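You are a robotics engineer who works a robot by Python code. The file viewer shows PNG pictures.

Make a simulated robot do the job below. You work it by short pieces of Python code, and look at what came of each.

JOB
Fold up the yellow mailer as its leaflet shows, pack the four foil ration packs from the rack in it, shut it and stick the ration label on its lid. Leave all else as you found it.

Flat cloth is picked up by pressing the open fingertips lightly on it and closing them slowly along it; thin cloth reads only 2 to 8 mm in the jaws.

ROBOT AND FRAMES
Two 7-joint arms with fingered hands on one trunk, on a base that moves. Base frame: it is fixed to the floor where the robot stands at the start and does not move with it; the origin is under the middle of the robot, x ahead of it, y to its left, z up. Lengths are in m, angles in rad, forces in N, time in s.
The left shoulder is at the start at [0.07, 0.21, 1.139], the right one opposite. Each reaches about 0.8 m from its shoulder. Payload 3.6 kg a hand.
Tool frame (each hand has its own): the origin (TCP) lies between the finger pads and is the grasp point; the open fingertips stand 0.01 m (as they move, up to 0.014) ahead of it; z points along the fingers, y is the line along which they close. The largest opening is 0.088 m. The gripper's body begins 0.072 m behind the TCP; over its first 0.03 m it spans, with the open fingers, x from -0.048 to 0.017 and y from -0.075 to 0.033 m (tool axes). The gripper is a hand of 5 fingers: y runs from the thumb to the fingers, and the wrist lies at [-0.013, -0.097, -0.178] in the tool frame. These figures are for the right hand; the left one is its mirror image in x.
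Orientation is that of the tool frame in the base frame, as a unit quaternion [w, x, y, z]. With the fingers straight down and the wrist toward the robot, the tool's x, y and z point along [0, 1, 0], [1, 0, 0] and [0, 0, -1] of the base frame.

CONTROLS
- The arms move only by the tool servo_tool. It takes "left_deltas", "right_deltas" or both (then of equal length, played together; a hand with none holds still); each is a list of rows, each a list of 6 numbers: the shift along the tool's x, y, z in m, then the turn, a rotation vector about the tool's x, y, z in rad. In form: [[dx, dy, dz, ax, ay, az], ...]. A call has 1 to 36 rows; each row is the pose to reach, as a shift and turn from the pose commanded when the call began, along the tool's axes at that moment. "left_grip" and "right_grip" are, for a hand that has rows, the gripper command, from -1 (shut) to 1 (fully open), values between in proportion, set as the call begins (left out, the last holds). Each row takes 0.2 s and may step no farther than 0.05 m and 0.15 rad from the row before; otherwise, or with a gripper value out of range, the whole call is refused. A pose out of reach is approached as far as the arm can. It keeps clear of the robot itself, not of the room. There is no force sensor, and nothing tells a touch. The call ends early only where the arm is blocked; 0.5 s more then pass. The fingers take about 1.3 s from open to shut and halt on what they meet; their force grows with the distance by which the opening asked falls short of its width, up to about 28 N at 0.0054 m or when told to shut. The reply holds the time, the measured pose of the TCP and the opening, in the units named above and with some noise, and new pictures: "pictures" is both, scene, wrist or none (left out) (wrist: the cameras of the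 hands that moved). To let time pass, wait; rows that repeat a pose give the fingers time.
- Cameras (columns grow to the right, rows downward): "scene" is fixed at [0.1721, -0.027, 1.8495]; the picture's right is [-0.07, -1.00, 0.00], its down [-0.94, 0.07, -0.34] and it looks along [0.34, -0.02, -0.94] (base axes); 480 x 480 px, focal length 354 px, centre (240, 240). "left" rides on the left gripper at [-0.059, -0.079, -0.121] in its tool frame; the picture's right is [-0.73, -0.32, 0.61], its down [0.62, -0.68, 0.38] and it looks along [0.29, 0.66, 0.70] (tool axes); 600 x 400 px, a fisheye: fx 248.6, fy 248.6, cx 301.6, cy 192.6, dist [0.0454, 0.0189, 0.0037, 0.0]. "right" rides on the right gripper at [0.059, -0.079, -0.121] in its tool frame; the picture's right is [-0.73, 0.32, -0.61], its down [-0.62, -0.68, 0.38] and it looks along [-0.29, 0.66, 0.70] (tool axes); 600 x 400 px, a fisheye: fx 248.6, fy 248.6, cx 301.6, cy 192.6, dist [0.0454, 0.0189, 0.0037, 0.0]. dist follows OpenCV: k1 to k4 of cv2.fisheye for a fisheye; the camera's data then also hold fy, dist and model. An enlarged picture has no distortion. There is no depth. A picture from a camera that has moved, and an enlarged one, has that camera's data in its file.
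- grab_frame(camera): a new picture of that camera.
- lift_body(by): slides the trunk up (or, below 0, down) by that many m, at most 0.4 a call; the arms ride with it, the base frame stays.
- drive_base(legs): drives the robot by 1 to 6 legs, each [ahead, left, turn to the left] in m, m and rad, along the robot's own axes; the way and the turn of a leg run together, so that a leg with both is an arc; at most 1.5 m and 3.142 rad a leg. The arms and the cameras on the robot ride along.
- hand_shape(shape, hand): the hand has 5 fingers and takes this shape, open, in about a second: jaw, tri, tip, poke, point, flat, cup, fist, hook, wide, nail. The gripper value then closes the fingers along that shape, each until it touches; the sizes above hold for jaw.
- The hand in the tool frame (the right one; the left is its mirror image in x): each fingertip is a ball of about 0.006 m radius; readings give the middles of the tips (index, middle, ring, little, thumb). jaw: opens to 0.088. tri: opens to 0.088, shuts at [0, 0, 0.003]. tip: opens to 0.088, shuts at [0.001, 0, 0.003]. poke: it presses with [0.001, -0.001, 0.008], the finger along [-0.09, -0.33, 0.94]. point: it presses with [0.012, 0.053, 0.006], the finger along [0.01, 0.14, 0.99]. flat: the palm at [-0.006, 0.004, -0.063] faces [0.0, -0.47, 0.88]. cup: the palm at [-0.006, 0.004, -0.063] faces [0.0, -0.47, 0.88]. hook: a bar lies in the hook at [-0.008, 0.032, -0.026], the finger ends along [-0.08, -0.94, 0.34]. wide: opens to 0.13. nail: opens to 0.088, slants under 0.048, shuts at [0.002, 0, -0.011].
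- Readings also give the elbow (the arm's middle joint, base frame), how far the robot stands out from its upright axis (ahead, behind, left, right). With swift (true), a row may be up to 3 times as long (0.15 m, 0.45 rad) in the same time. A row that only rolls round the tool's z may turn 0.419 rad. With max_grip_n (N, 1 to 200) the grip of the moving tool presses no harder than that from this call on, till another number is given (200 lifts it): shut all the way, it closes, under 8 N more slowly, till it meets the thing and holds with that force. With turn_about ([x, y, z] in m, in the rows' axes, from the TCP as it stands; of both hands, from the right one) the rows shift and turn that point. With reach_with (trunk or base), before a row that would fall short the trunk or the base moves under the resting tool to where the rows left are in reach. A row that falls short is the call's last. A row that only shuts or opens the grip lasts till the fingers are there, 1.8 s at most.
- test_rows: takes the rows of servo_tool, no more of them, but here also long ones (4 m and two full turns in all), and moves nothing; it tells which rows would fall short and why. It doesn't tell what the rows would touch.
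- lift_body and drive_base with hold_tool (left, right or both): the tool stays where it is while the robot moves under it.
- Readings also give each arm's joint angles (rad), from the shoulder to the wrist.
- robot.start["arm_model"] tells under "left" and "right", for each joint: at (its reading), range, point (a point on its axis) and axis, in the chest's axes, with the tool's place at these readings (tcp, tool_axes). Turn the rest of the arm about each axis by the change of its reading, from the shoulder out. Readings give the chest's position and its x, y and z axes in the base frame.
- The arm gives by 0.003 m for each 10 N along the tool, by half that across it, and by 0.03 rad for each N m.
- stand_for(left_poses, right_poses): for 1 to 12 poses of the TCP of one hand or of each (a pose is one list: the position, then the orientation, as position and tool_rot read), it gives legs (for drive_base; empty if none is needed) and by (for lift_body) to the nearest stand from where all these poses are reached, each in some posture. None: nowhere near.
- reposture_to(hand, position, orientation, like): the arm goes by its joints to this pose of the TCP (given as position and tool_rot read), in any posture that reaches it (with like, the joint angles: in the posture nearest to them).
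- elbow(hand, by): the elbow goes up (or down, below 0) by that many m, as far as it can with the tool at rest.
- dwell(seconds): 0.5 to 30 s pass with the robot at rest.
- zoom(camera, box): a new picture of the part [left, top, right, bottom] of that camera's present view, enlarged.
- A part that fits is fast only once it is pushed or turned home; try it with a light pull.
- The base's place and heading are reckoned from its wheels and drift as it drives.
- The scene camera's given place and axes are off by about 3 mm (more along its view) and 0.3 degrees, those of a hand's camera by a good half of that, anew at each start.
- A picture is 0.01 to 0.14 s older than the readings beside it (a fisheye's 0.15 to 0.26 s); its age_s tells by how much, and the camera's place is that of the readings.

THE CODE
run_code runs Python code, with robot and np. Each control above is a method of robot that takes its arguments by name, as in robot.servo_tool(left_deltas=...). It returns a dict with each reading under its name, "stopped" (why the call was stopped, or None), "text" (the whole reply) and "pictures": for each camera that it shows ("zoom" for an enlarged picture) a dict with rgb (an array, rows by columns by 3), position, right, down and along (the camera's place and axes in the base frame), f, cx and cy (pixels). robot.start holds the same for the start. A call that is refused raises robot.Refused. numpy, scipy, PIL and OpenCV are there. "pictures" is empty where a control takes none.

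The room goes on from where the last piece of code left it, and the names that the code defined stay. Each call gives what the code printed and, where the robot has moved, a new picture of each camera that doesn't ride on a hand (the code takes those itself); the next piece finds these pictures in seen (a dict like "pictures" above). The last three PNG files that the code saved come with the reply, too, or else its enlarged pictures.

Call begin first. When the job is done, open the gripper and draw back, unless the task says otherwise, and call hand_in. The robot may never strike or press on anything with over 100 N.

Request:
begin()

```text
The code runs in /workdir/runs/start0.
time: 0.0
left_position: [0.5724, -0.0079, 1.0999]
left_tool_rot: [-0.001, 0.707, 0.707, 0.0]
left_opening: 0.0877
left_shape: jaw
left_fingertips: [[-0.0049, 0.0493, 0.0016], [0.0084, 0.05, 0.0033], [0.0234, 0.0497, 0.0], [0.0363, 0.0477, -0.0156], [0.0, -0.0492, 0.0014]]
left_joint angles: [1.96, 0.295, -1.648, 1.527, 1.328, -1.41, 1.262]
left_elbow: [0.3474, 0.2712, 1.2525]
right_position: [0.3133, -0.4737, 1.03]
right_tool_rot: [-0.001, 0.707, 0.707, -0.001]
right_opening: 0.0874
right_shape: jaw
right_fingertips: [[0.0048, 0.0491, 0.0022], [-0.0096, 0.05, 0.0026], [-0.0238, 0.05, 0.0003], [-0.0355, 0.0483, -0.0154], [0.0004, -0.0493, 0.0006]]
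right_joint angles: [-1.052, 1.03, 1.532, 2.218, 1.534, -1.412, 0.108]
right_elbow: [-0.0425, -0.4879, 1.0688]
trunk travel left (down, up): [-0.675, 0.265]
robot x, y, heading: [0.0014, -0.0003, 0.0]
stands out: [0.637, 0.267, 0.332, 0.555]
chest position: [0.0025, -0.0028, 1.1398]
chest axes: [[1.0, 0.0, -0.0019], [0.0, 1.0, 0.0015], [0.0019, -0.0015, 1.0]]
at 0 s; pictures: scene
```

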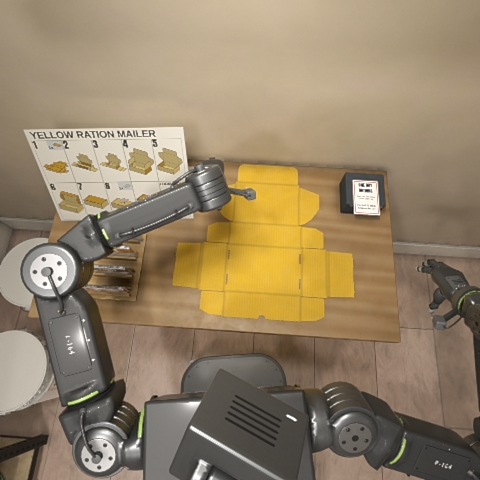

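```python
from PIL import Image
print(robot.start.keys())
print(robot.start['arm_model'])
def save(p,name):
    Image.fromarray(p['rgb']).save(name)
r=robot.zoom(camera='scene',box=[20,110,200,240]); print(r['text']); save(r['pictures']['zoom'],'a.png')
print({k:v for k,v in r['pictures']['zoom'].items() if k!='rgb'}, r['pictures']['zoom']['rgb'].shape)
r=robot.zoom(camera='scene',box=[160,140,400,350]); save(r['pictures']['zoom'],'b.png')
r=robot.grab_frame(camera='left'); save(r['pictures']['left'],'c.png')
print({k:v for k,v in r['pictures']['left'].items() if k!='rgb'})
```

```text
dict_keys(['stopped', 'text', 'time', 'left_position', 'left_tool_rot', 'left_opening', 'left_shape', 'left_fingertips', 'left_joint angles', 'left_elbow', 'right_position', 'right_tool_rot', 'right_opening', 'right_shape', 'right_fingertips', 'right_joint angles', 'right_elbow', 'trunk travel left (down, up)', 'robot x, y, heading', 'stands out', 'chest position', 'chest axes', 'pictures', 'arm_model'])
{'left': {'at': [1.95983, 0.29426, -1.64846, 1.52664, 1.3282, -1.41092, 1.26257], 'range': [[-1.15192, 2.96706], [-0.40143, 2.56563], [-2.56563, 2.56563], [0.03491, 2.51327], [-2.86234, 2.86234], [-1.41372, 1.41372], [-3.00197, 3.00197]], 'point': [[0.0679, 0.1441, 0.0001], [0.0679, 0.212, -0.0001], [0.1493, 0.2388, 0.0335], [0.348, 0.2734, 0.1128], [0.4046, 0.1954, 0.1286], [0.471, 0.0092, 0.1397], [0.5043, 0.0092, 0.0958]], 'axis': [[0.0, -1.0, 0.0015], [-0.381, 0.0014, 0.9246], [-0.8849, -0.2905, -0.3642], [0.359, 0.0728, -0.9305], [-0.3356, 0.9404, -0.0559], [-0.7591, -0.3051, -0.575], [-0.6041, 0.0011, 0.7969]], 'slides': [False, False, False, False, False, False, False], 'tcp': [0.5684, -0.0037, -0.0379], 'tool_axes': [[-0.0007, 1.0, -0.0019], [1.0, 0.0007, 0.0028], [0.0028, -0.0019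, -1.0]]}, 'right': {'at': [-1.05296, 1.02974, 1.5324, 2.21884, 1.53432, -1.41197, 0.10821], 'range': [[-1.15192, 2.96706], [-0.40143, 2.56563], [-2.56563, 2.56563], [0.03491, 2.51327], [-2.86234, 2.86234], [-1.41372, 1.41372], [-3.00197, 3.00197]], 'point': [[0.0679, -0.1406, 0.0005], [0.0679, -0.2085, 0.0006], [0.0267, -0.2875, -0.0228], [-0.0471, -0.4866, -0.066], [0.0377, -0.5055, -0.0215], [0.2116, -0.4841, 0.0709], [0.2448, -0.4841, 0.0271]], 'axis': [[0.0, -1.0, 0.0015], [-0.4966, 0.0013, 0.868], [-0.4471, -0.8575, -0.2545], [-0.4677, -0.0184, 0.8837], [0.8778, 0.1078, 0.4668], [0.0867, -0.994, 0.0665], [0.604, -0.0007, -0.797]], 'slides': [False, False, False, False, False, False, False], 'tcp': [0.3089, -0.4717, -0.1067], 'tool_axes': [[-0.0007, 1.0, -0.0014], [1.0, 0.0007, 0.0028], [0.0028, -0.0014, -1.0]]}}
2.67 times; it has an f, cx and cy of its own
{'position': array([ 0.1721, -0.027 ,  1.8495]), 'right': array([-0.0697, -0.9976,  0.    ]), 'down': array([-0.9388,  0.0656, -0.3382]), 'along': array([ 0.3374, -0.0236, -0.9411]), 'f': 943.9, 'cx': 586.7, 'cy': 413.3, 'age_s': 0.071} (480, 480, 3)
{'position': array([ 0.4934, -0.0678,  1.2183]), 'right': array([-0.3223, -0.7266, -0.6067]), 'down': array([-0.6819,  0.6228, -0.3836]), 'along': array([ 0.6565,  0.2901, -0.6963]), 'f': 248.6, 'cx': 301.6, 'cy': 192.6, 'fy': 248.6, 'dist': array([0.0454, 0.0189, 0.0037, 0.    ]), 'model': 'fisheye', 'age_s': 0.2}
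at 0 s; pictures: a.png, b.png, c.png
```

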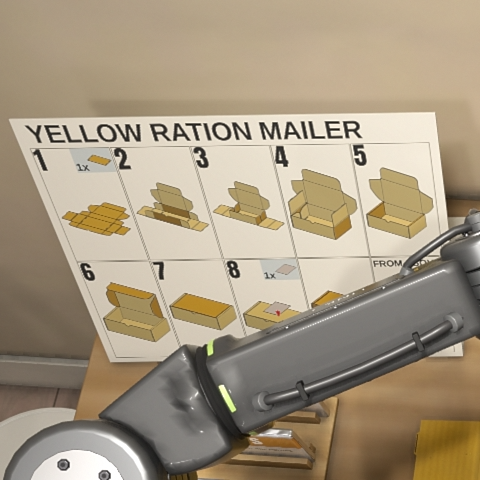

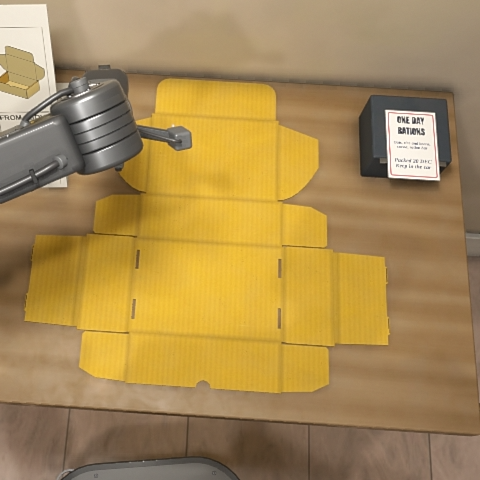

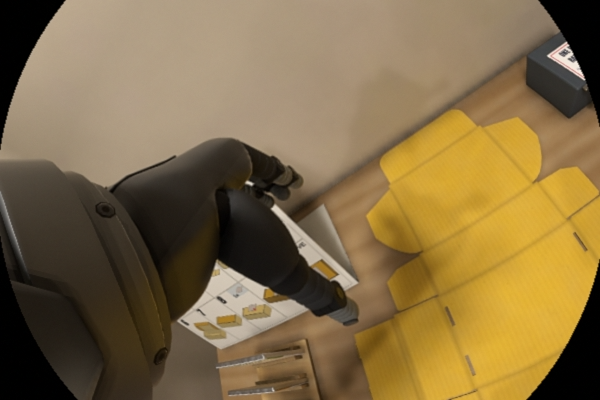

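```python
import numpy as np, cv2, time
from scipy.spatial.transform import Rotation as Rot, Slerp
from PIL import Image, ImageDraw
np.set_printoptions(precision=4,suppress=True)
S={'last':robot.start}
def q2R(q): return Rot.from_quat([q[1],q[2],q[3],q[0]]).as_matrix()
def R2q(R):
    q=Rot.from_matrix(R).as_quat(); return [float(q[3]),float(q[0]),float(q[1]),float(q[2])]
def upd(r):
    if 'left_position' in r: S['last']=r
    return r
def meas(h):
    r=S['last']; return np.array(r[h+'_position']),q2R(r[h+'_tool_rot'])
CMD={h:meas(h) for h in ('left','right')}
def rows_for(h,wps,step=0.04,astep=0.12,start=None):
    p0,R0=start if start is not None else CMD[h]
    out=[];p,R=p0,R0
    for (pt,Rt) in wps:
        pt=np.array(pt,float); Rt=R if Rt is None else Rt
        rv=Rot.from_matrix(R.T@Rt).as_rotvec()
        n=max(1,int(np.ceil(np.linalg.norm(pt-p)/step)),int(np.ceil(np.linalg.norm(rv)/astep)))
        for i in range(1,n+1):
            s=i/n
            out.append((p+(pt-p)*s,R@Rot.from_rotvec(rv*s).as_matrix()))
        p,R=pt,Rt
    return out
def todelta(h,poses):
    p0,R0=CMD[h]
    return [[float(v) for v in np.r_[R0.T@(p-p0),Rot.from_matrix(R0.T@R).as_rotvec()]] for p,R in poses]
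def play(L=None,Rr=None,lg=None,rg=None,verbose=True,**kw):
    # L, Rr: lists of poses
    n=max(len(L) if L else 0,len(Rr) if Rr else 0)
    if L: L=L+[L[-1]]*(n-len(L))
    if Rr: Rr=Rr+[Rr[-1]]*(n-len(Rr))
    i=0
    while i<n:
        a=dict(kw)
        if L:
            a['left_deltas']=todelta('left',L[i:i+36])
            if lg is not None: a['left_grip']=lg
        if Rr:
            a['right_deltas']=todelta('right',Rr[i:i+36])
            if rg is not None: a['right_grip']=rg
        r=upd(robot.servo_tool(**a))
        if L: CMD['left']=L[i:i+36][-1]
        if Rr: CMD['right']=Rr[i:i+36][-1]
        if r['stopped']:
            print('STOPPED',r['stopped']); print(r['text'][:600])
            break
        i+=36
    if verbose:
        for h,X in (('left',L),('right',Rr)):
            if X:
                p,R=meas(h); pc,Rc=CMD[h]
                print(h,'at',p,'err',p-pc,'aerr %.3f'%np.linalg.norm(Rot.from_matrix(Rc.T@R).as_rotvec()),'open',r[h+'_opening'],'t',r['time'])
    return r
def mv(h,p,R=None,g=None,step=0.04,astep=0.12,**kw):
    rows=rows_for(h,[(p,R)],step,astep)
    return play(L=rows,lg=g,**kw) if h=='left' else play(Rr=rows,rg=g,**kw)
def test(h,poses):
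    a={h+'_deltas':todelta(h,poses)}
    r=robot.test_rows(**a); print(r['text']); return r
def ray(P,u,v):
    x=(u-P['cx'])/P['f']; y=(v-P['cy'])/P.get('fy',P['f'])
    if P.get('model')=='fisheye':
        td=np.hypot(x,y); t=td; k=P['dist']
        for _ in range(20):
            t=td/(1+k[0]*t**2+k[1]*t**4+k[2]*t**6+k[3]*t**8)
        s=np.sin(t)/max(td,1e-9)
        d=P['right']*x*s+P['down']*y*s+P['along']*np.cos(t)
    else:
        d=P['right']*x+P['down']*y+P['along']
    return np.array(P['position']),d/np.linalg.norm(d)
def onz(P,u,v,z):
    o,d=ray(P,u,v); return o+d*(z-o[2])/d[2]
def proj(P,X):
    X=np.array(X,float)-P['position']
    x,y,z=X@P['right'],X@P['down'],X@P['along']
    if P.get('model')=='fisheye':
        r=np.hypot(x,y); t=np.arctan2(r,z); k=P['dist']
        td=t*(1+k[0]*t**2+k[1]*t**4+k[2]*t**6+k[3]*t**8)
        return np.array([P['cx']+P['f']*td*x/max(r,1e-9),P['cy']+P['fy']*td*y/max(r,1e-9)])
    return np.array([P['cx']+P['f']*x/z,P['cy']+P['f']*y/z])
def tri(obs):
    A=np.zeros((3,3));b=np.zeros(3)
    for P,u,v in obs:
        o,d=ray(P,u,v);M=np.eye(3)-np.outer(d,d);A+=M;b+=M@o
    X=np.linalg.solve(A,b)
    return X,[float(np.linalg.norm(np.cross(X-ray(*o)[0],ray(*o)[1]))) for o in obs]
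def save(p,name,k=1):
    im=Image.fromarray(p['rgb'])
    if k!=1: im=im.resize((int(im.width*k),int(im.height*k)),Image.LANCZOS)
    im.save(name)
def zm(cam,box,name=None,k=1):
    P=robot.zoom(camera=cam,box=[float(b) for b in box])['pictures']['zoom']
    if name: save(P,name,k)
    return P
def gf(cam,name=None,k=1):
    P=robot.grab_frame(camera=cam)['pictures'][cam]
    if name: save(P,name,k)
    return P
Rdown=np.array([[0,1,0],[1,0,0],[0,0,-1.]])
def Rx(a): return Rot.from_rotvec([a,0,0]).as_matrix()
def Ry(a): return Rot.from_rotvec([0,a,0]).as_matrix()
def Rz(a): return Rot.from_rotvec([0,0,a]).as_matrix()
D=np.radians
L0=gf('left')
test('left',rows_for('left',[([0.31,0.47,1.10],Rdown)]))
```

```text
left hand would fall short: row 10, 11, 12, 13, 14 (row 10: joint 1, 6 at its end (1 is at the shoulder); short by 0.032 m and 0.0 rad; another posture of the arm reaches the last pose; with reach_with the robot looks for a place from which the rows are in reach)
left fingertips at the last pose, as now bent (base frame): [[0.358, 0.467, 1.097], [0.359, 0.481, 1.096], [0.359, 0.495, 1.099], [0.357, 0.508, 1.115], [0.259, 0.472, 1.098]]
at 0 s; pictures: scene
```

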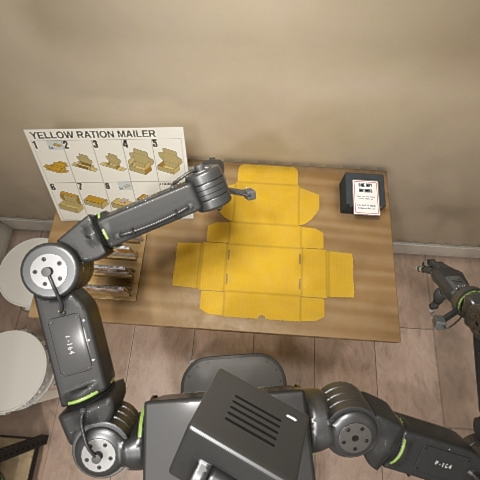

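```python
Z1=zm('scene',[160,140,400,350],'a.png',2)
ZL=zm('left',[330,80,600,400],'b.png',2)
print(ZL['rgb'].shape,{k:v for k,v in ZL.items() if k!='rgb'})
```

```text
(600, 600, 3) {'position': array([ 0.4934, -0.0678,  1.2183]), 'right': array([-0.3223, -0.7266, -0.6067]), 'down': array([-0.6819,  0.6228, -0.3836]), 'along': array([ 0.6565,  0.2901, -0.6963]), 'f': 139.9, 'cx': 299.8, 'cy': 299.8, 'age_s': 0.2}
at 0 s; pictures: a.png, b.png
```

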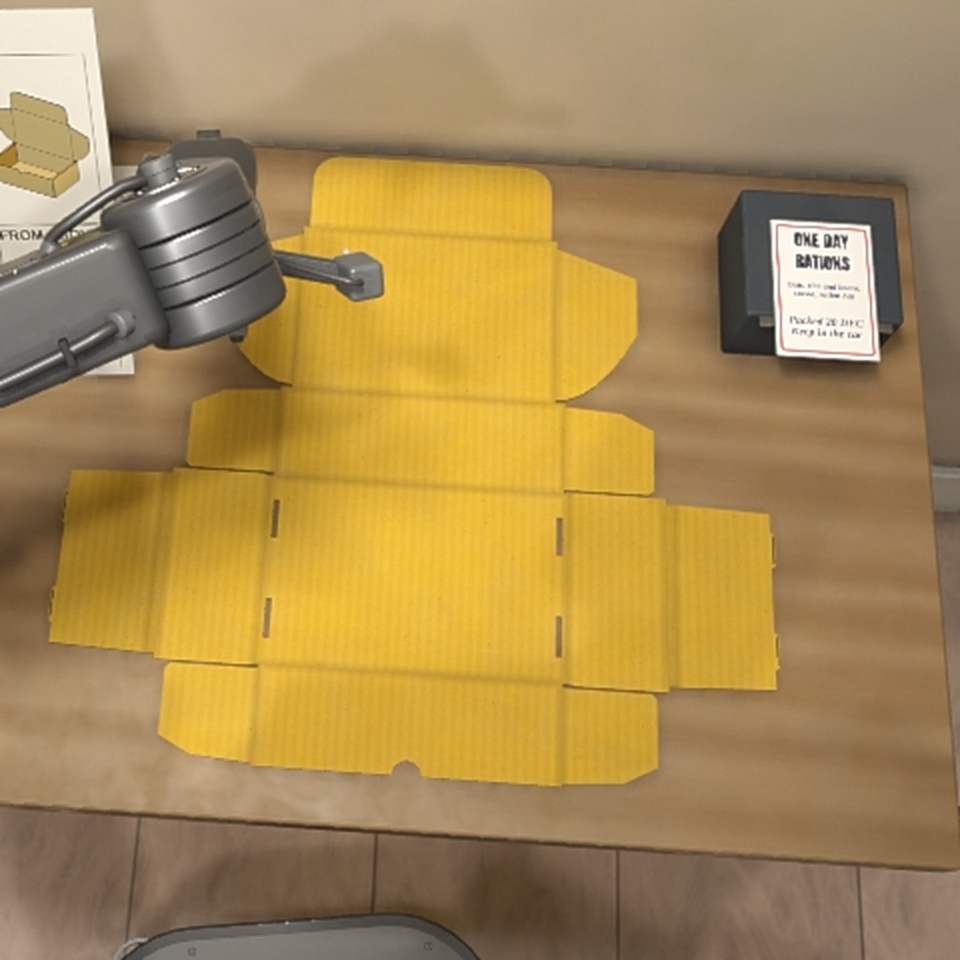

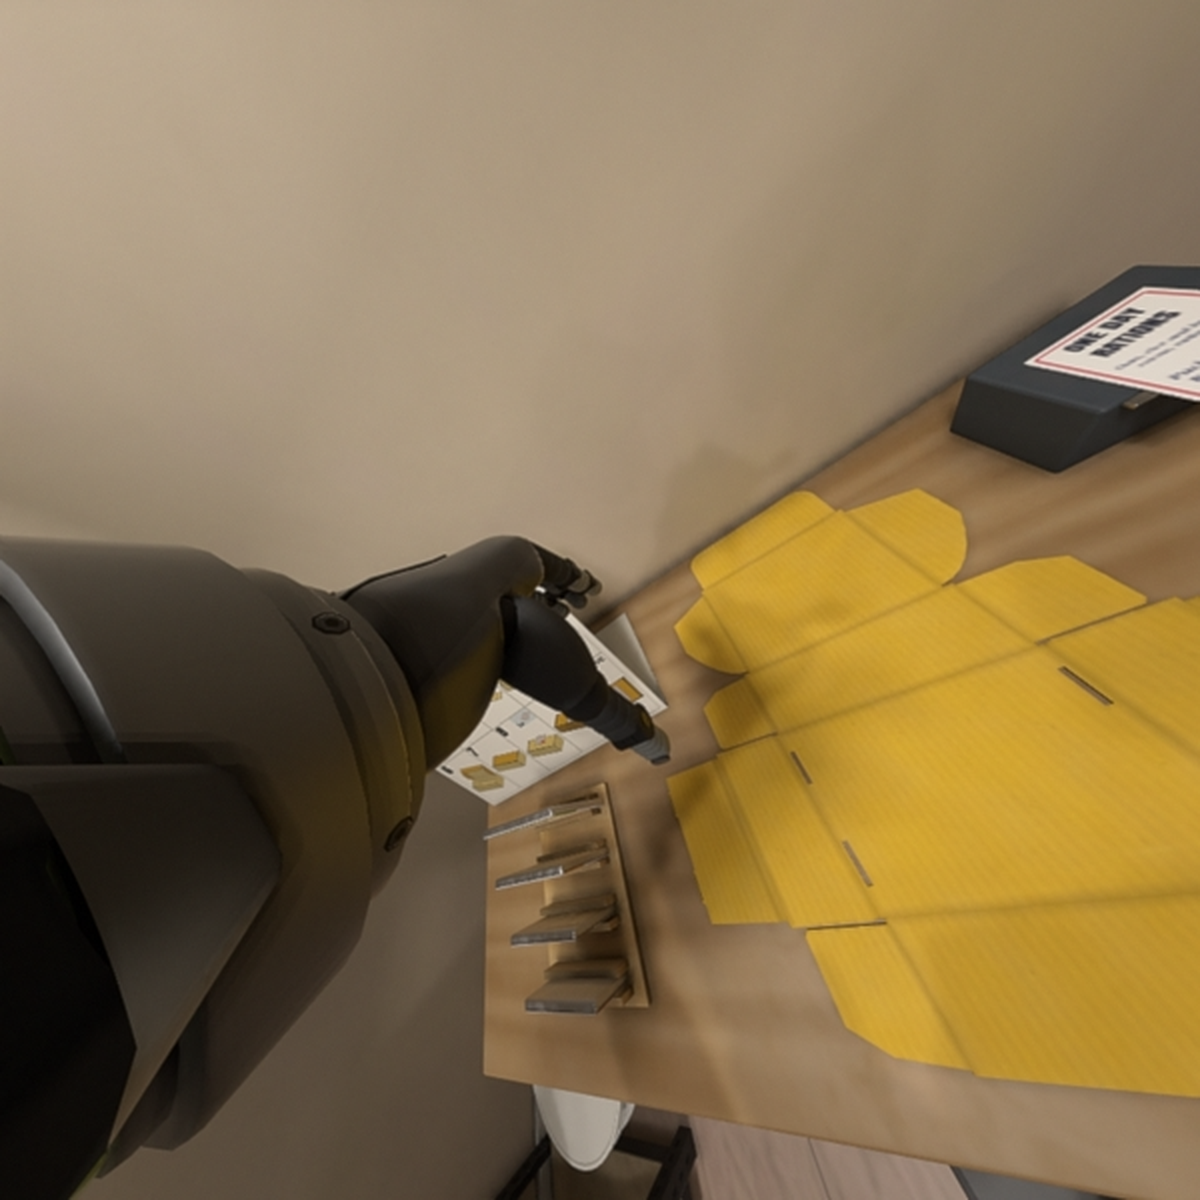

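```python
pairs=[((276,500),(793,752)),((274,537),(809,783)),((268,598),(845,842)),((266,637),(871,885)),((560,519),(1062,668)),((559,555),(1111,702)),((556,242),(838,511)),((637,278),(918,489)),((654,430),(1070,556))]
for a,b in pairs:
    print(tri([(Z1,a[0]/2,a[1]/2),(ZL,b[0]/2,b[1]/2)]))
print('leaflet corner',tri([(Z1,134/2,374/2),(ZL,667/2,707/2)]))
print('label',tri([(Z1,770/2,221/2),(ZL,1025/2,363/2)]))
```

```text
(array([ 0.5146, -0.0224,  0.8035]), [0.005846205495636023, 0.005846205495636103])
(array([ 0.4853, -0.0178,  0.8035]), [0.004468075819423641, 0.00446807581942366])
(array([ 0.4372, -0.0114,  0.8043]), [0.005478175598934145, 0.005478175598934155])
(array([ 0.4076, -0.008 ,  0.8036]), [0.005298019469097385, 0.005298019469097401])
(array([ 0.4825, -0.2339,  0.82  ]), [0.002595074257119234, 0.002595074257119221])
(array([ 0.4545, -0.2303,  0.8202]), [0.0034057807666602394, 0.003405780766659997])
(array([ 0.7107, -0.2571,  0.8264]), [0.002371238877106079, 0.0023712388771058024])
(array([ 0.674 , -0.3177,  0.8256]), [0.002543798116844673, 0.0025437981168447052])
(array([ 0.5461, -0.3127,  0.8241]), [0.00020630745886056383, 0.0002063074588603889])
leaflet corner (array([0.6381, 0.0918, 0.778 ]), [0.003769211628192255, 0.0037692116281921664])
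label (array([ 0.6839, -0.4084,  0.8904]), [0.0019325188572295838, 0.0019325188572295539])
at 0 s; pictures: none, as the robot has not moved
```

```python
def repo(h,p,R,like=None):
    a=dict(hand=h,position=[float(v) for v in p],orientation=R2q(R))
    if like is not None: a['like']=[float(v) for v in like]
    r=upd(robot.reposture_to(**a)); CMD[h]=(np.array(p,float),R)
    pm,Rm=meas(h); print(h,pm,'err',pm-CMD[h][0],r['stopped'],r[h+'_joint angles'],r[h+'_elbow'])
    return r
r=repo('left',[0.31,0.47,1.10],Rdown)
print(r['text'])
ZA=zm('scene',[20,120,110,210],'a.png',2)
ZB=zm('scene',[105,120,195,210],'b.png',2)
ZC=zm('scene',[100,150,200,250],'c.png',2)
```

```text
left [0.3112 0.4696 1.0994] err [ 0.0012 -0.0004 -0.0006] None [1.302, 2.149, -0.937, 2.147, 1.868, -1.176, 0.091] [-0.0686, 0.4768, 1.1956]
time: 3.0
left_position: [0.3112, 0.4696, 1.0994]
left_tool_rot: [0.0, 0.708, 0.706, 0.001]
left_opening: 0.0877
left_shape: jaw
left_fingertips: [[-0.0049, 0.0493, 0.0016], [0.0084, 0.05, 0.0033], [0.0234, 0.0497, 0.0], [0.0363, 0.0477, -0.0156], [0.0, -0.0492, 0.0014]]
left_joint angles: [1.302, 2.149, -0.937, 2.147, 1.868, -1.176, 0.091]
left_elbow: [-0.0686, 0.4768, 1.1956]
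right_position: [0.3117, -0.4745, 1.0303]
right_tool_rot: [-0.001, 0.707, 0.707, -0.001]
right_opening: 0.0874
right_shape: jaw
right_fingertips: [[0.0048, 0.0491, 0.0022], [-0.0096, 0.05, 0.0026], [-0.0238, 0.05, 0.0003], [-0.0355, 0.0483, -0.0154], [0.0004, -0.0493, 0.0006]]
right_joint angles: [-1.038, 1.033, 1.52, 2.215, 1.531, -1.419, 0.108]
right_elbow: [-0.0443, -0.4881, 1.07]
trunk travel left (down, up): [-0.675, 0.265]
robot x, y, heading: [0.0014, -0.0003, 0.0]
stands out: [0.376, 0.267, 0.555, 0.555]
chest position: [0.0001, -0.0002, 1.1387]
chest axes: [[1.0, 0.0, 0.0], [0.0, 1.0, 0.0002], [0.0, -0.0002, 1.0]]
at 3 s; pictures: scene, a.png, b.png, c.png
```

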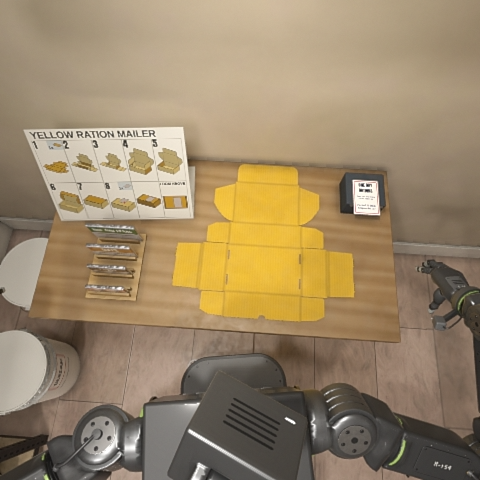

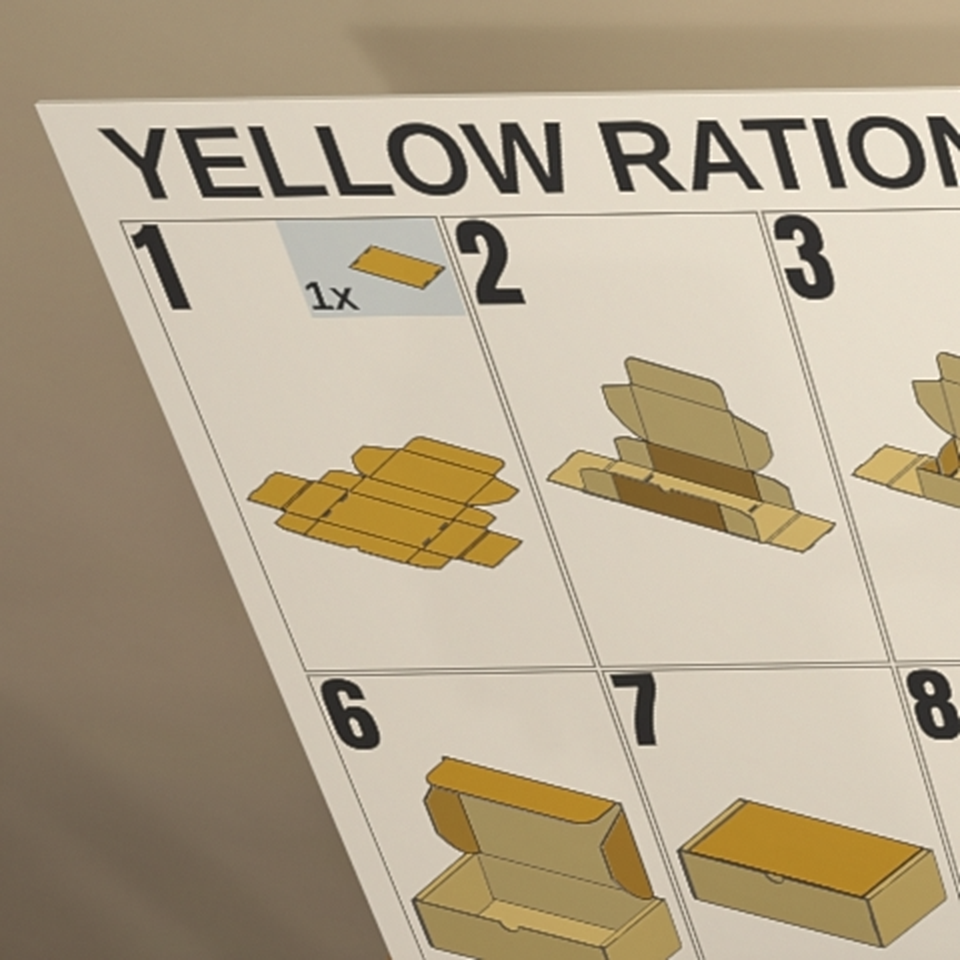

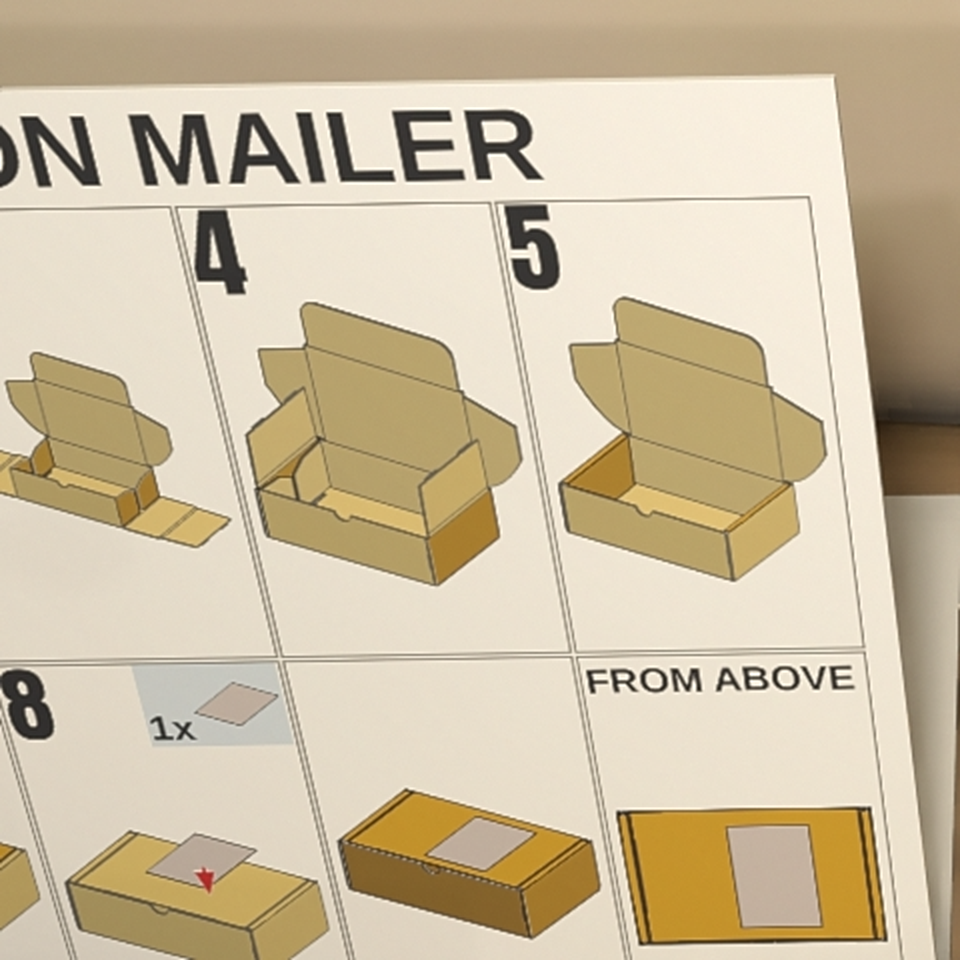

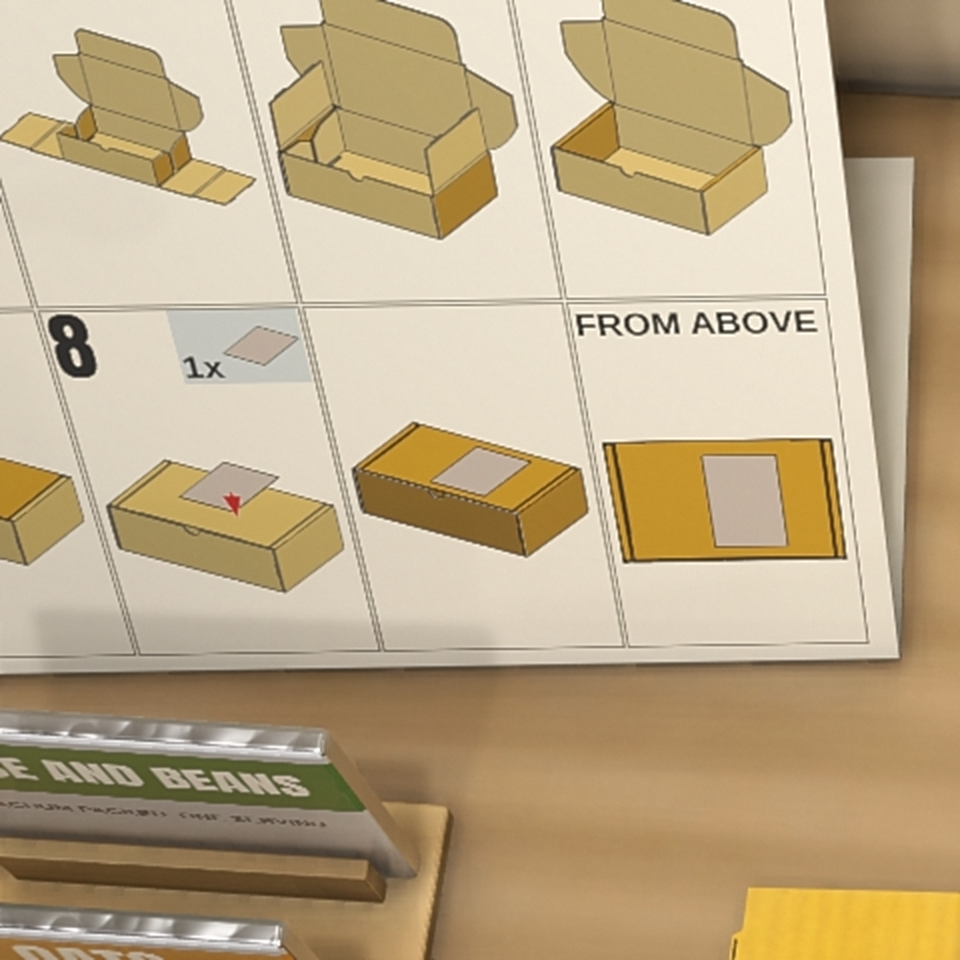

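```python
ZA=zm('scene',[65,135,145,215],'a.png',2)
ZB=zm('scene',[75,215,165,305],'b.png',2)
ZC=zm('scene',[322,155,402,235],'c.png',2)
```

```text
at 3 s; pictures: a.png, b.png, c.png
```

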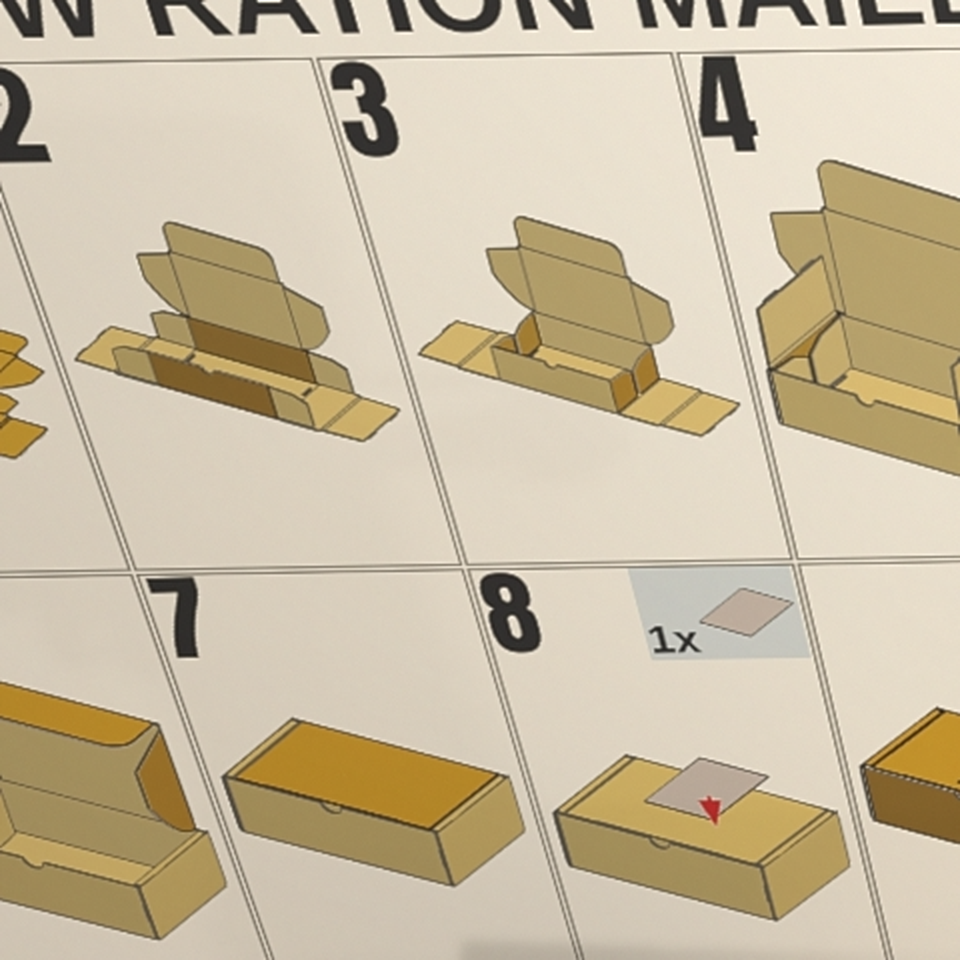

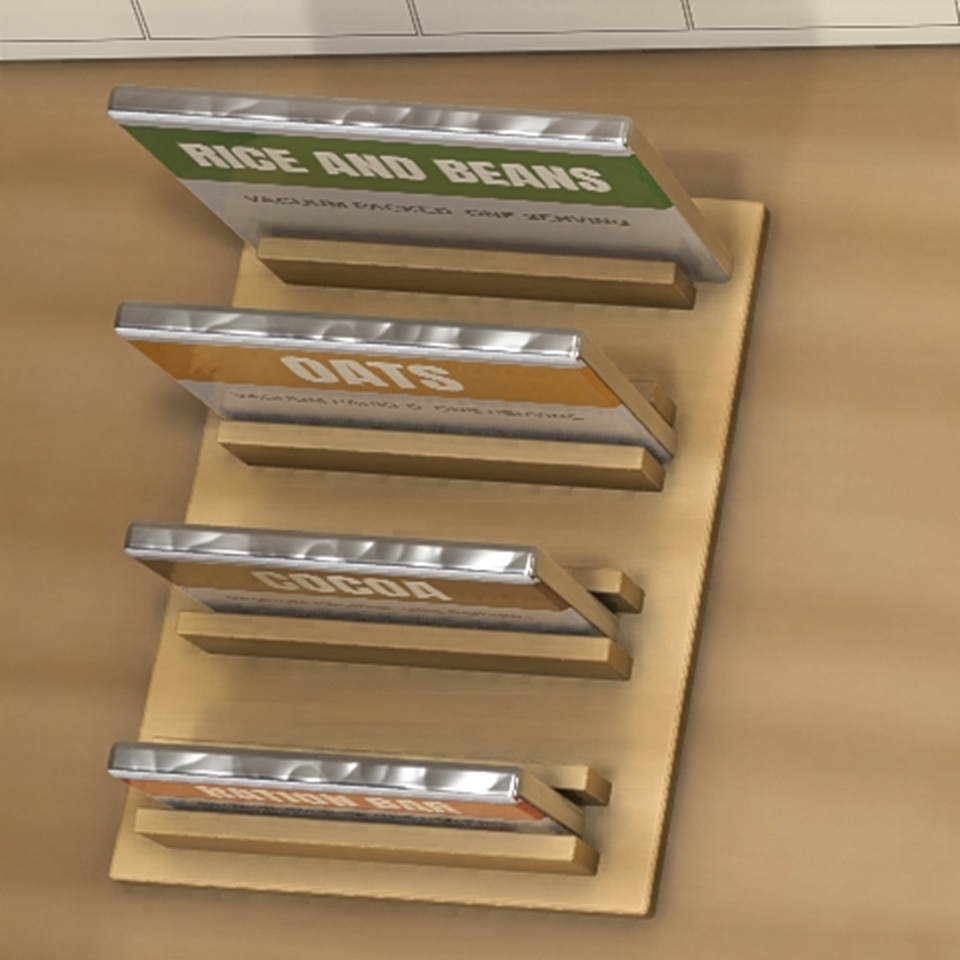

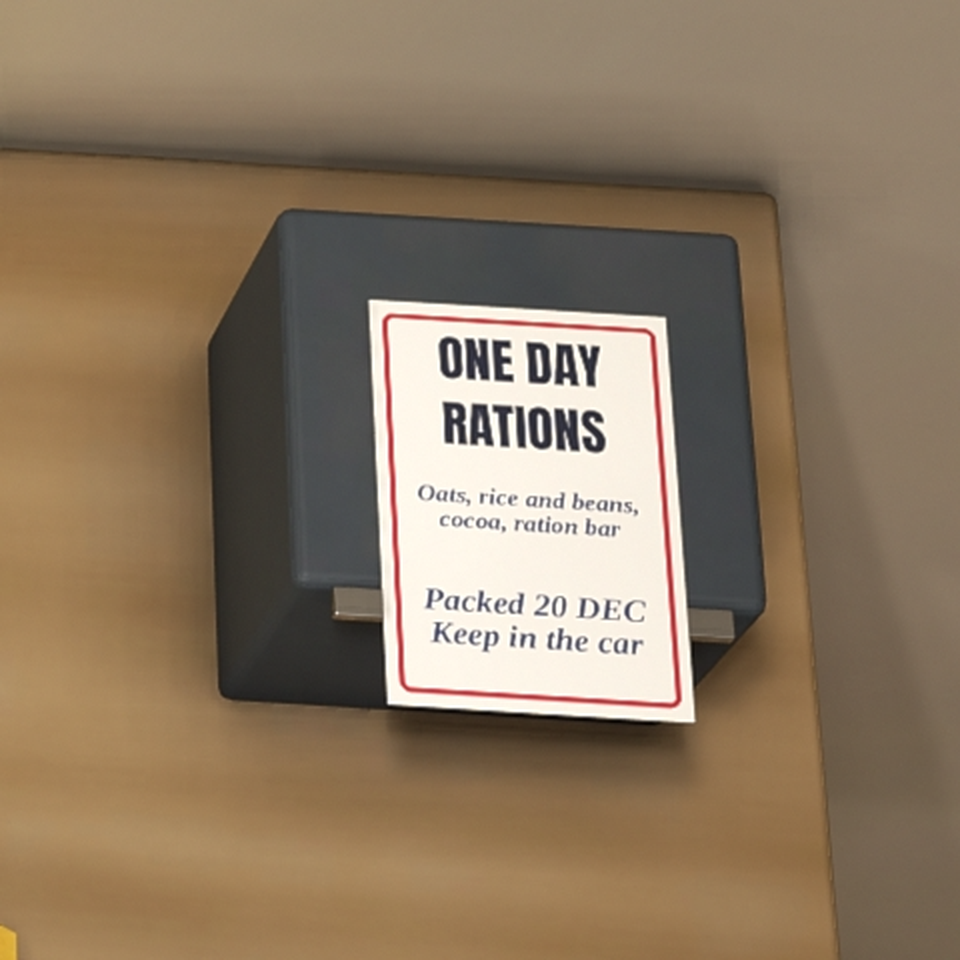

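```python
SC0=gf('scene')
SA=zm('scene',[165,235,265,335]); SB=zm('scene',[260,235,360,335]); SC=zm('scene',[195,155,295,255]); SD=zm('scene',[245,155,345,255]); SM=zm('scene',[165,145,360,340])
rows=rows_for('right',[([0.40,-0.15,1.03],Rdown)])
test('right',rows)
r=play(Rr=rows)
R1=gf('right','a.png',2)
```

```text
right hand would fall short: row 4, 5, 6, 7, 8, 9 (row 4: joint 4, 6 at its end (1 is at the shoulder); short by 0.01 m and 0.0 rad; another posture of the arm reaches the last pose; with reach_with the robot looks for a place from which the rows are in reach)
right fingertips at the last pose, as now bent (base frame): [[0.447, -0.145, 1.029], [0.448, -0.159, 1.028], [0.448, -0.173, 1.031], [0.446, -0.186, 1.047], [0.348, -0.15, 1.03]]
right at [ 0.3514 -0.3376  1.0298] err [-0.0486 -0.1876 -0.0002] aerr 0.004 open 0.0874 t 4.4
at 4 s; pictures: scene, a.png
```

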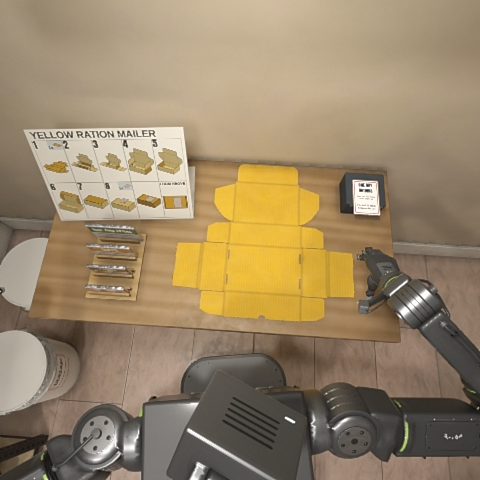

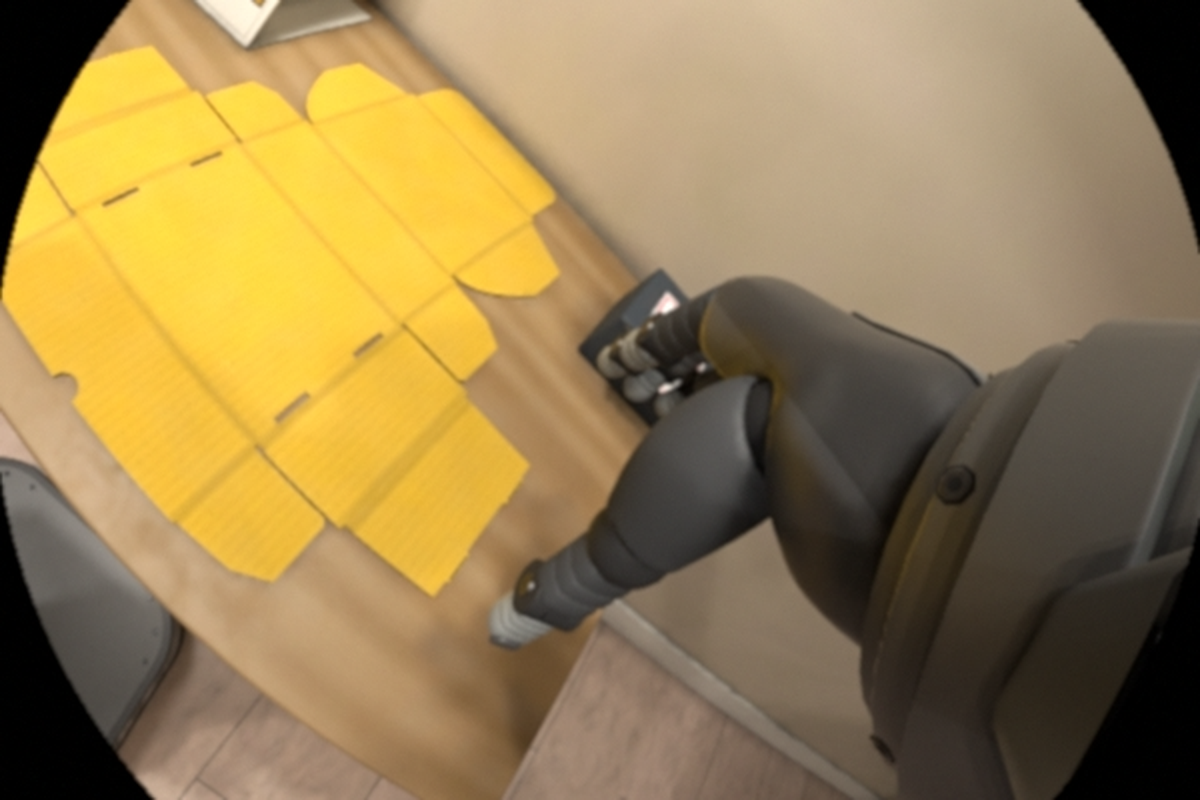

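```python
print(r['text'])
AM=robot.start['arm_model']
def fk(h,q,full=False):
    m=AM[h]; R=np.eye(3); t=np.zeros(3); pts=[];axs=[]
    for i in range(7):
        a=np.array(m['axis'][i]);a=a/np.linalg.norm(a); p=np.array(m['point'][i])
        pts.append(R@p+t); axs.append(R@a)
        Ri=Rot.from_rotvec(a*(q[i]-m['at'][i])).as_matrix()
        t=R@(p-Ri@p)+t; R=R@Ri
    P=R@np.array(m['tcp'])+t; RR=R@np.array(m['tool_axes']).T
    return (P,RR,np.array(pts),np.array(axs)) if full else (P,RR)
def chest():
    r=S['last']; return np.array(r['chest position']),np.array(r['chest axes']).T
for h in ('left','right'):
    c,Rc=chest(); P,RR=fk(h,S['last'][h+'_joint angles']); print(c+Rc@P,meas(h)[0],Rc@RR)
pairs=[((276,500),(221,153)),((274,537),(192,165)),((268,598),(138,189)),((266,637),(104,204)),((560,519),(381,335)),((559,555),(355,356)),((558,617),(308,395)),((558,657),(277,420)),((637,278),(559,273)),((769,515),(529,464)),((776,689),(434,596))]
for a,b in pairs:
    print(tri([(Z1,a[0]/2,a[1]/2),(R1,b[0]/2,b[1]/2)]))
```

```text
time: 4.4
left_position: [0.3101, 0.4693, 1.0998]
left_tool_rot: [0.0, 0.708, 0.706, 0.001]
left_opening: 0.0877
left_shape: jaw
left_fingertips: [[-0.0049, 0.0493, 0.0016], [0.0084, 0.05, 0.0033], [0.0234, 0.0497, 0.0], [0.0363, 0.0477, -0.0156], [0.0, -0.0492, 0.0014]]
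left_joint angles: [1.302, 2.15, -0.944, 2.149, 1.864, -1.171, 0.089]
left_elbow: [-0.07, 0.4827, 1.1975]
right_position: [0.3514, -0.3376, 1.0298]
right_tool_rot: [0.0, 0.707, 0.707, -0.002]
right_opening: 0.0874
right_shape: jaw
right_fingertips: [[0.0048, 0.0491, 0.0022], [-0.0096, 0.05, 0.0026], [-0.0238, 0.05, 0.0003], [-0.0355, 0.0483, -0.0154], [0.0004, -0.0493, 0.0006]]
right_joint angles: [-0.988, 1.321, 1.365, 2.512, 1.363, -1.403, 0.707]
right_elbow: [0.0332, -0.513, 1.1112]
right hand out of reach, approached as far as the arm can: row 4 (row 4: joint 4, 6 at its end (1 is at the shoulder); short by 0.008 m and 0.0 rad)
right joints allow a turn about the tool's z of: [0.0, -1.222]
trunk travel left (down, up): [-0.675, 0.265]
robot x, y, heading: [0.0014, -0.0003, 0.0]
stands out: [0.415, 0.267, 0.556, 0.582]
chest position: [0.0014, 0.0013, 1.1412]
chest axes: [[1.0, -0.0001, -0.0004], [0.0001, 1.0, -0.0001], [0.0004, 0.0001, 1.0]]
[0.3095 0.4723 1.0998] [0.3101 0.4693 1.0998] [[ 0.0044  1.      0.0037]
 [ 1.     -0.0044 -0.0003]
 [-0.0003  0.0037 -1.    ]]
[ 0.3505 -0.3349  1.0311] [ 0.3514 -0.3376  1.0298] [[-0.0002  1.      0.0006]
 [ 1.      0.0002 -0.0021]
 [-0.0021  0.0006 -1.    ]]
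(array([ 0.5155, -0.0165,  0.8042]), [0.0008525502359805672, 0.0008525502359807044])
(array([ 0.486 , -0.0134,  0.8053]), [0.0002141378788962139, 0.00021413787889637347])
(array([ 0.4381, -0.006 ,  0.8041]), [0.0006073505509424022, 0.0006073505509423625])
(array([ 0.4083, -0.003 ,  0.8065]), [1.0375099741405947e-05, 1.0375099741606238e-05])
(array([ 0.4848, -0.2342,  0.8041]), [0.001049749326227589, 0.0010497493262274944])
(array([ 0.4565, -0.2301,  0.8027]), [0.00102416905561655, 0.0010241690556165805])
(array([ 0.4083, -0.2235,  0.8024]), [0.0009875261043937051, 0.0009875261043935635])
(array([ 0.3776, -0.2192,  0.8066]), [0.00034381185268538814, 0.00034381185268527457])
(array([ 0.6891, -0.3236,  0.7988]), [0.0023557643165423845, 0.002355764316542395])
(array([ 0.4784, -0.3961,  0.8   ]), [0.001931310437509686, 0.001931310437509578])
(array([ 0.3401, -0.3725,  0.8183]), [0.0010529855980788267, 0.0010529855980787133])
at 4 s; pictures: none, as the robot has not moved
```

```python
CMD['right']=meas('right')
def projN(P,X):
    X=X-P['position']; x,y,z=X@P['right'],X@P['down'],X@P['along']
    if P.get('model')=='fisheye':
        r=np.hypot(x,y); t=np.arctan2(r,z); k=P['dist']
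        td=t*(1+k[0]*t**2+k[1]*t**4+k[2]*t**6+k[3]*t**8); r=np.maximum(r,1e-9)
        return P['cx']+P['f']*td*x/r,P['cy']+P['fy']*td*y/r
    return P['cx']+P['f']*x/z,P['cy']+P['f']*y/z
BOX={'o':np.array([0.4465,-0.118,0.80]),'yaw':D(-7.7)}
def B(u,v,w): return BOX['o']+Rz(BOX['yaw'])@np.array([u,v,w],float)
def iB(X): return Rz(BOX['yaw']).T@(np.array(X)-BOX['o'])
def rect(Ps,w,ur,vr,res=0.0005,grid=0.02,name=None):
    us=np.arange(ur[1],ur[0],-res); vs=np.arange(vr[1],vr[0],-res)
    U,V=np.meshgrid(us,vs,indexing='ij')
    X=np.stack([U,V,np.full_like(U,w)],-1)@Rz(BOX['yaw']).T+BOX['o']
    out=np.zeros(U.shape+(3,),np.uint8)
    for P in Ps:
        a,b=projN(P,X); H,W=P['rgb'].shape[:2]
        m=(a>=1)&(a<W-1)&(b>=1)&(b<H-1)
        im=cv2.remap(P['rgb'],(a-0.5).astype(np.float32),(b-0.5).astype(np.float32),cv2.INTER_CUBIC)
        out[m]=im[m]
    im=Image.fromarray(out); d=ImageDraw.Draw(im,'RGBA')
    if grid:
        for u in np.arange(np.ceil(ur[0]/grid)*grid,ur[1],grid):
            y=(ur[1]-u)/res; d.line([(0,y),(im.width,y)],fill=(0,0,255,45)); d.text((2,y),'%d'%round(u*1000),fill=(0,0,0,255))
        for v in np.arange(np.ceil(vr[0]/grid)*grid,vr[1],grid):
            x=(vr[1]-v)/res; d.line([(x,0),(x,im.height)],fill=(0,0,255,45)); d.text((x+1,2),'%d'%round(v*1000),fill=(0,0,0,255))
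    if name: im.save(name)
    return im
rect([SC0,SM,SA,SB,SC,SD],0.003,(-0.2,0.4),(-0.32,0.32),name='a.png')
rect([SC0],0.0,(-0.25,0.45),(-0.5,0.7),res=0.001,grid=0.05,name='b.png')
```

```text
at 4 s; pictures: a.png, b.png
```

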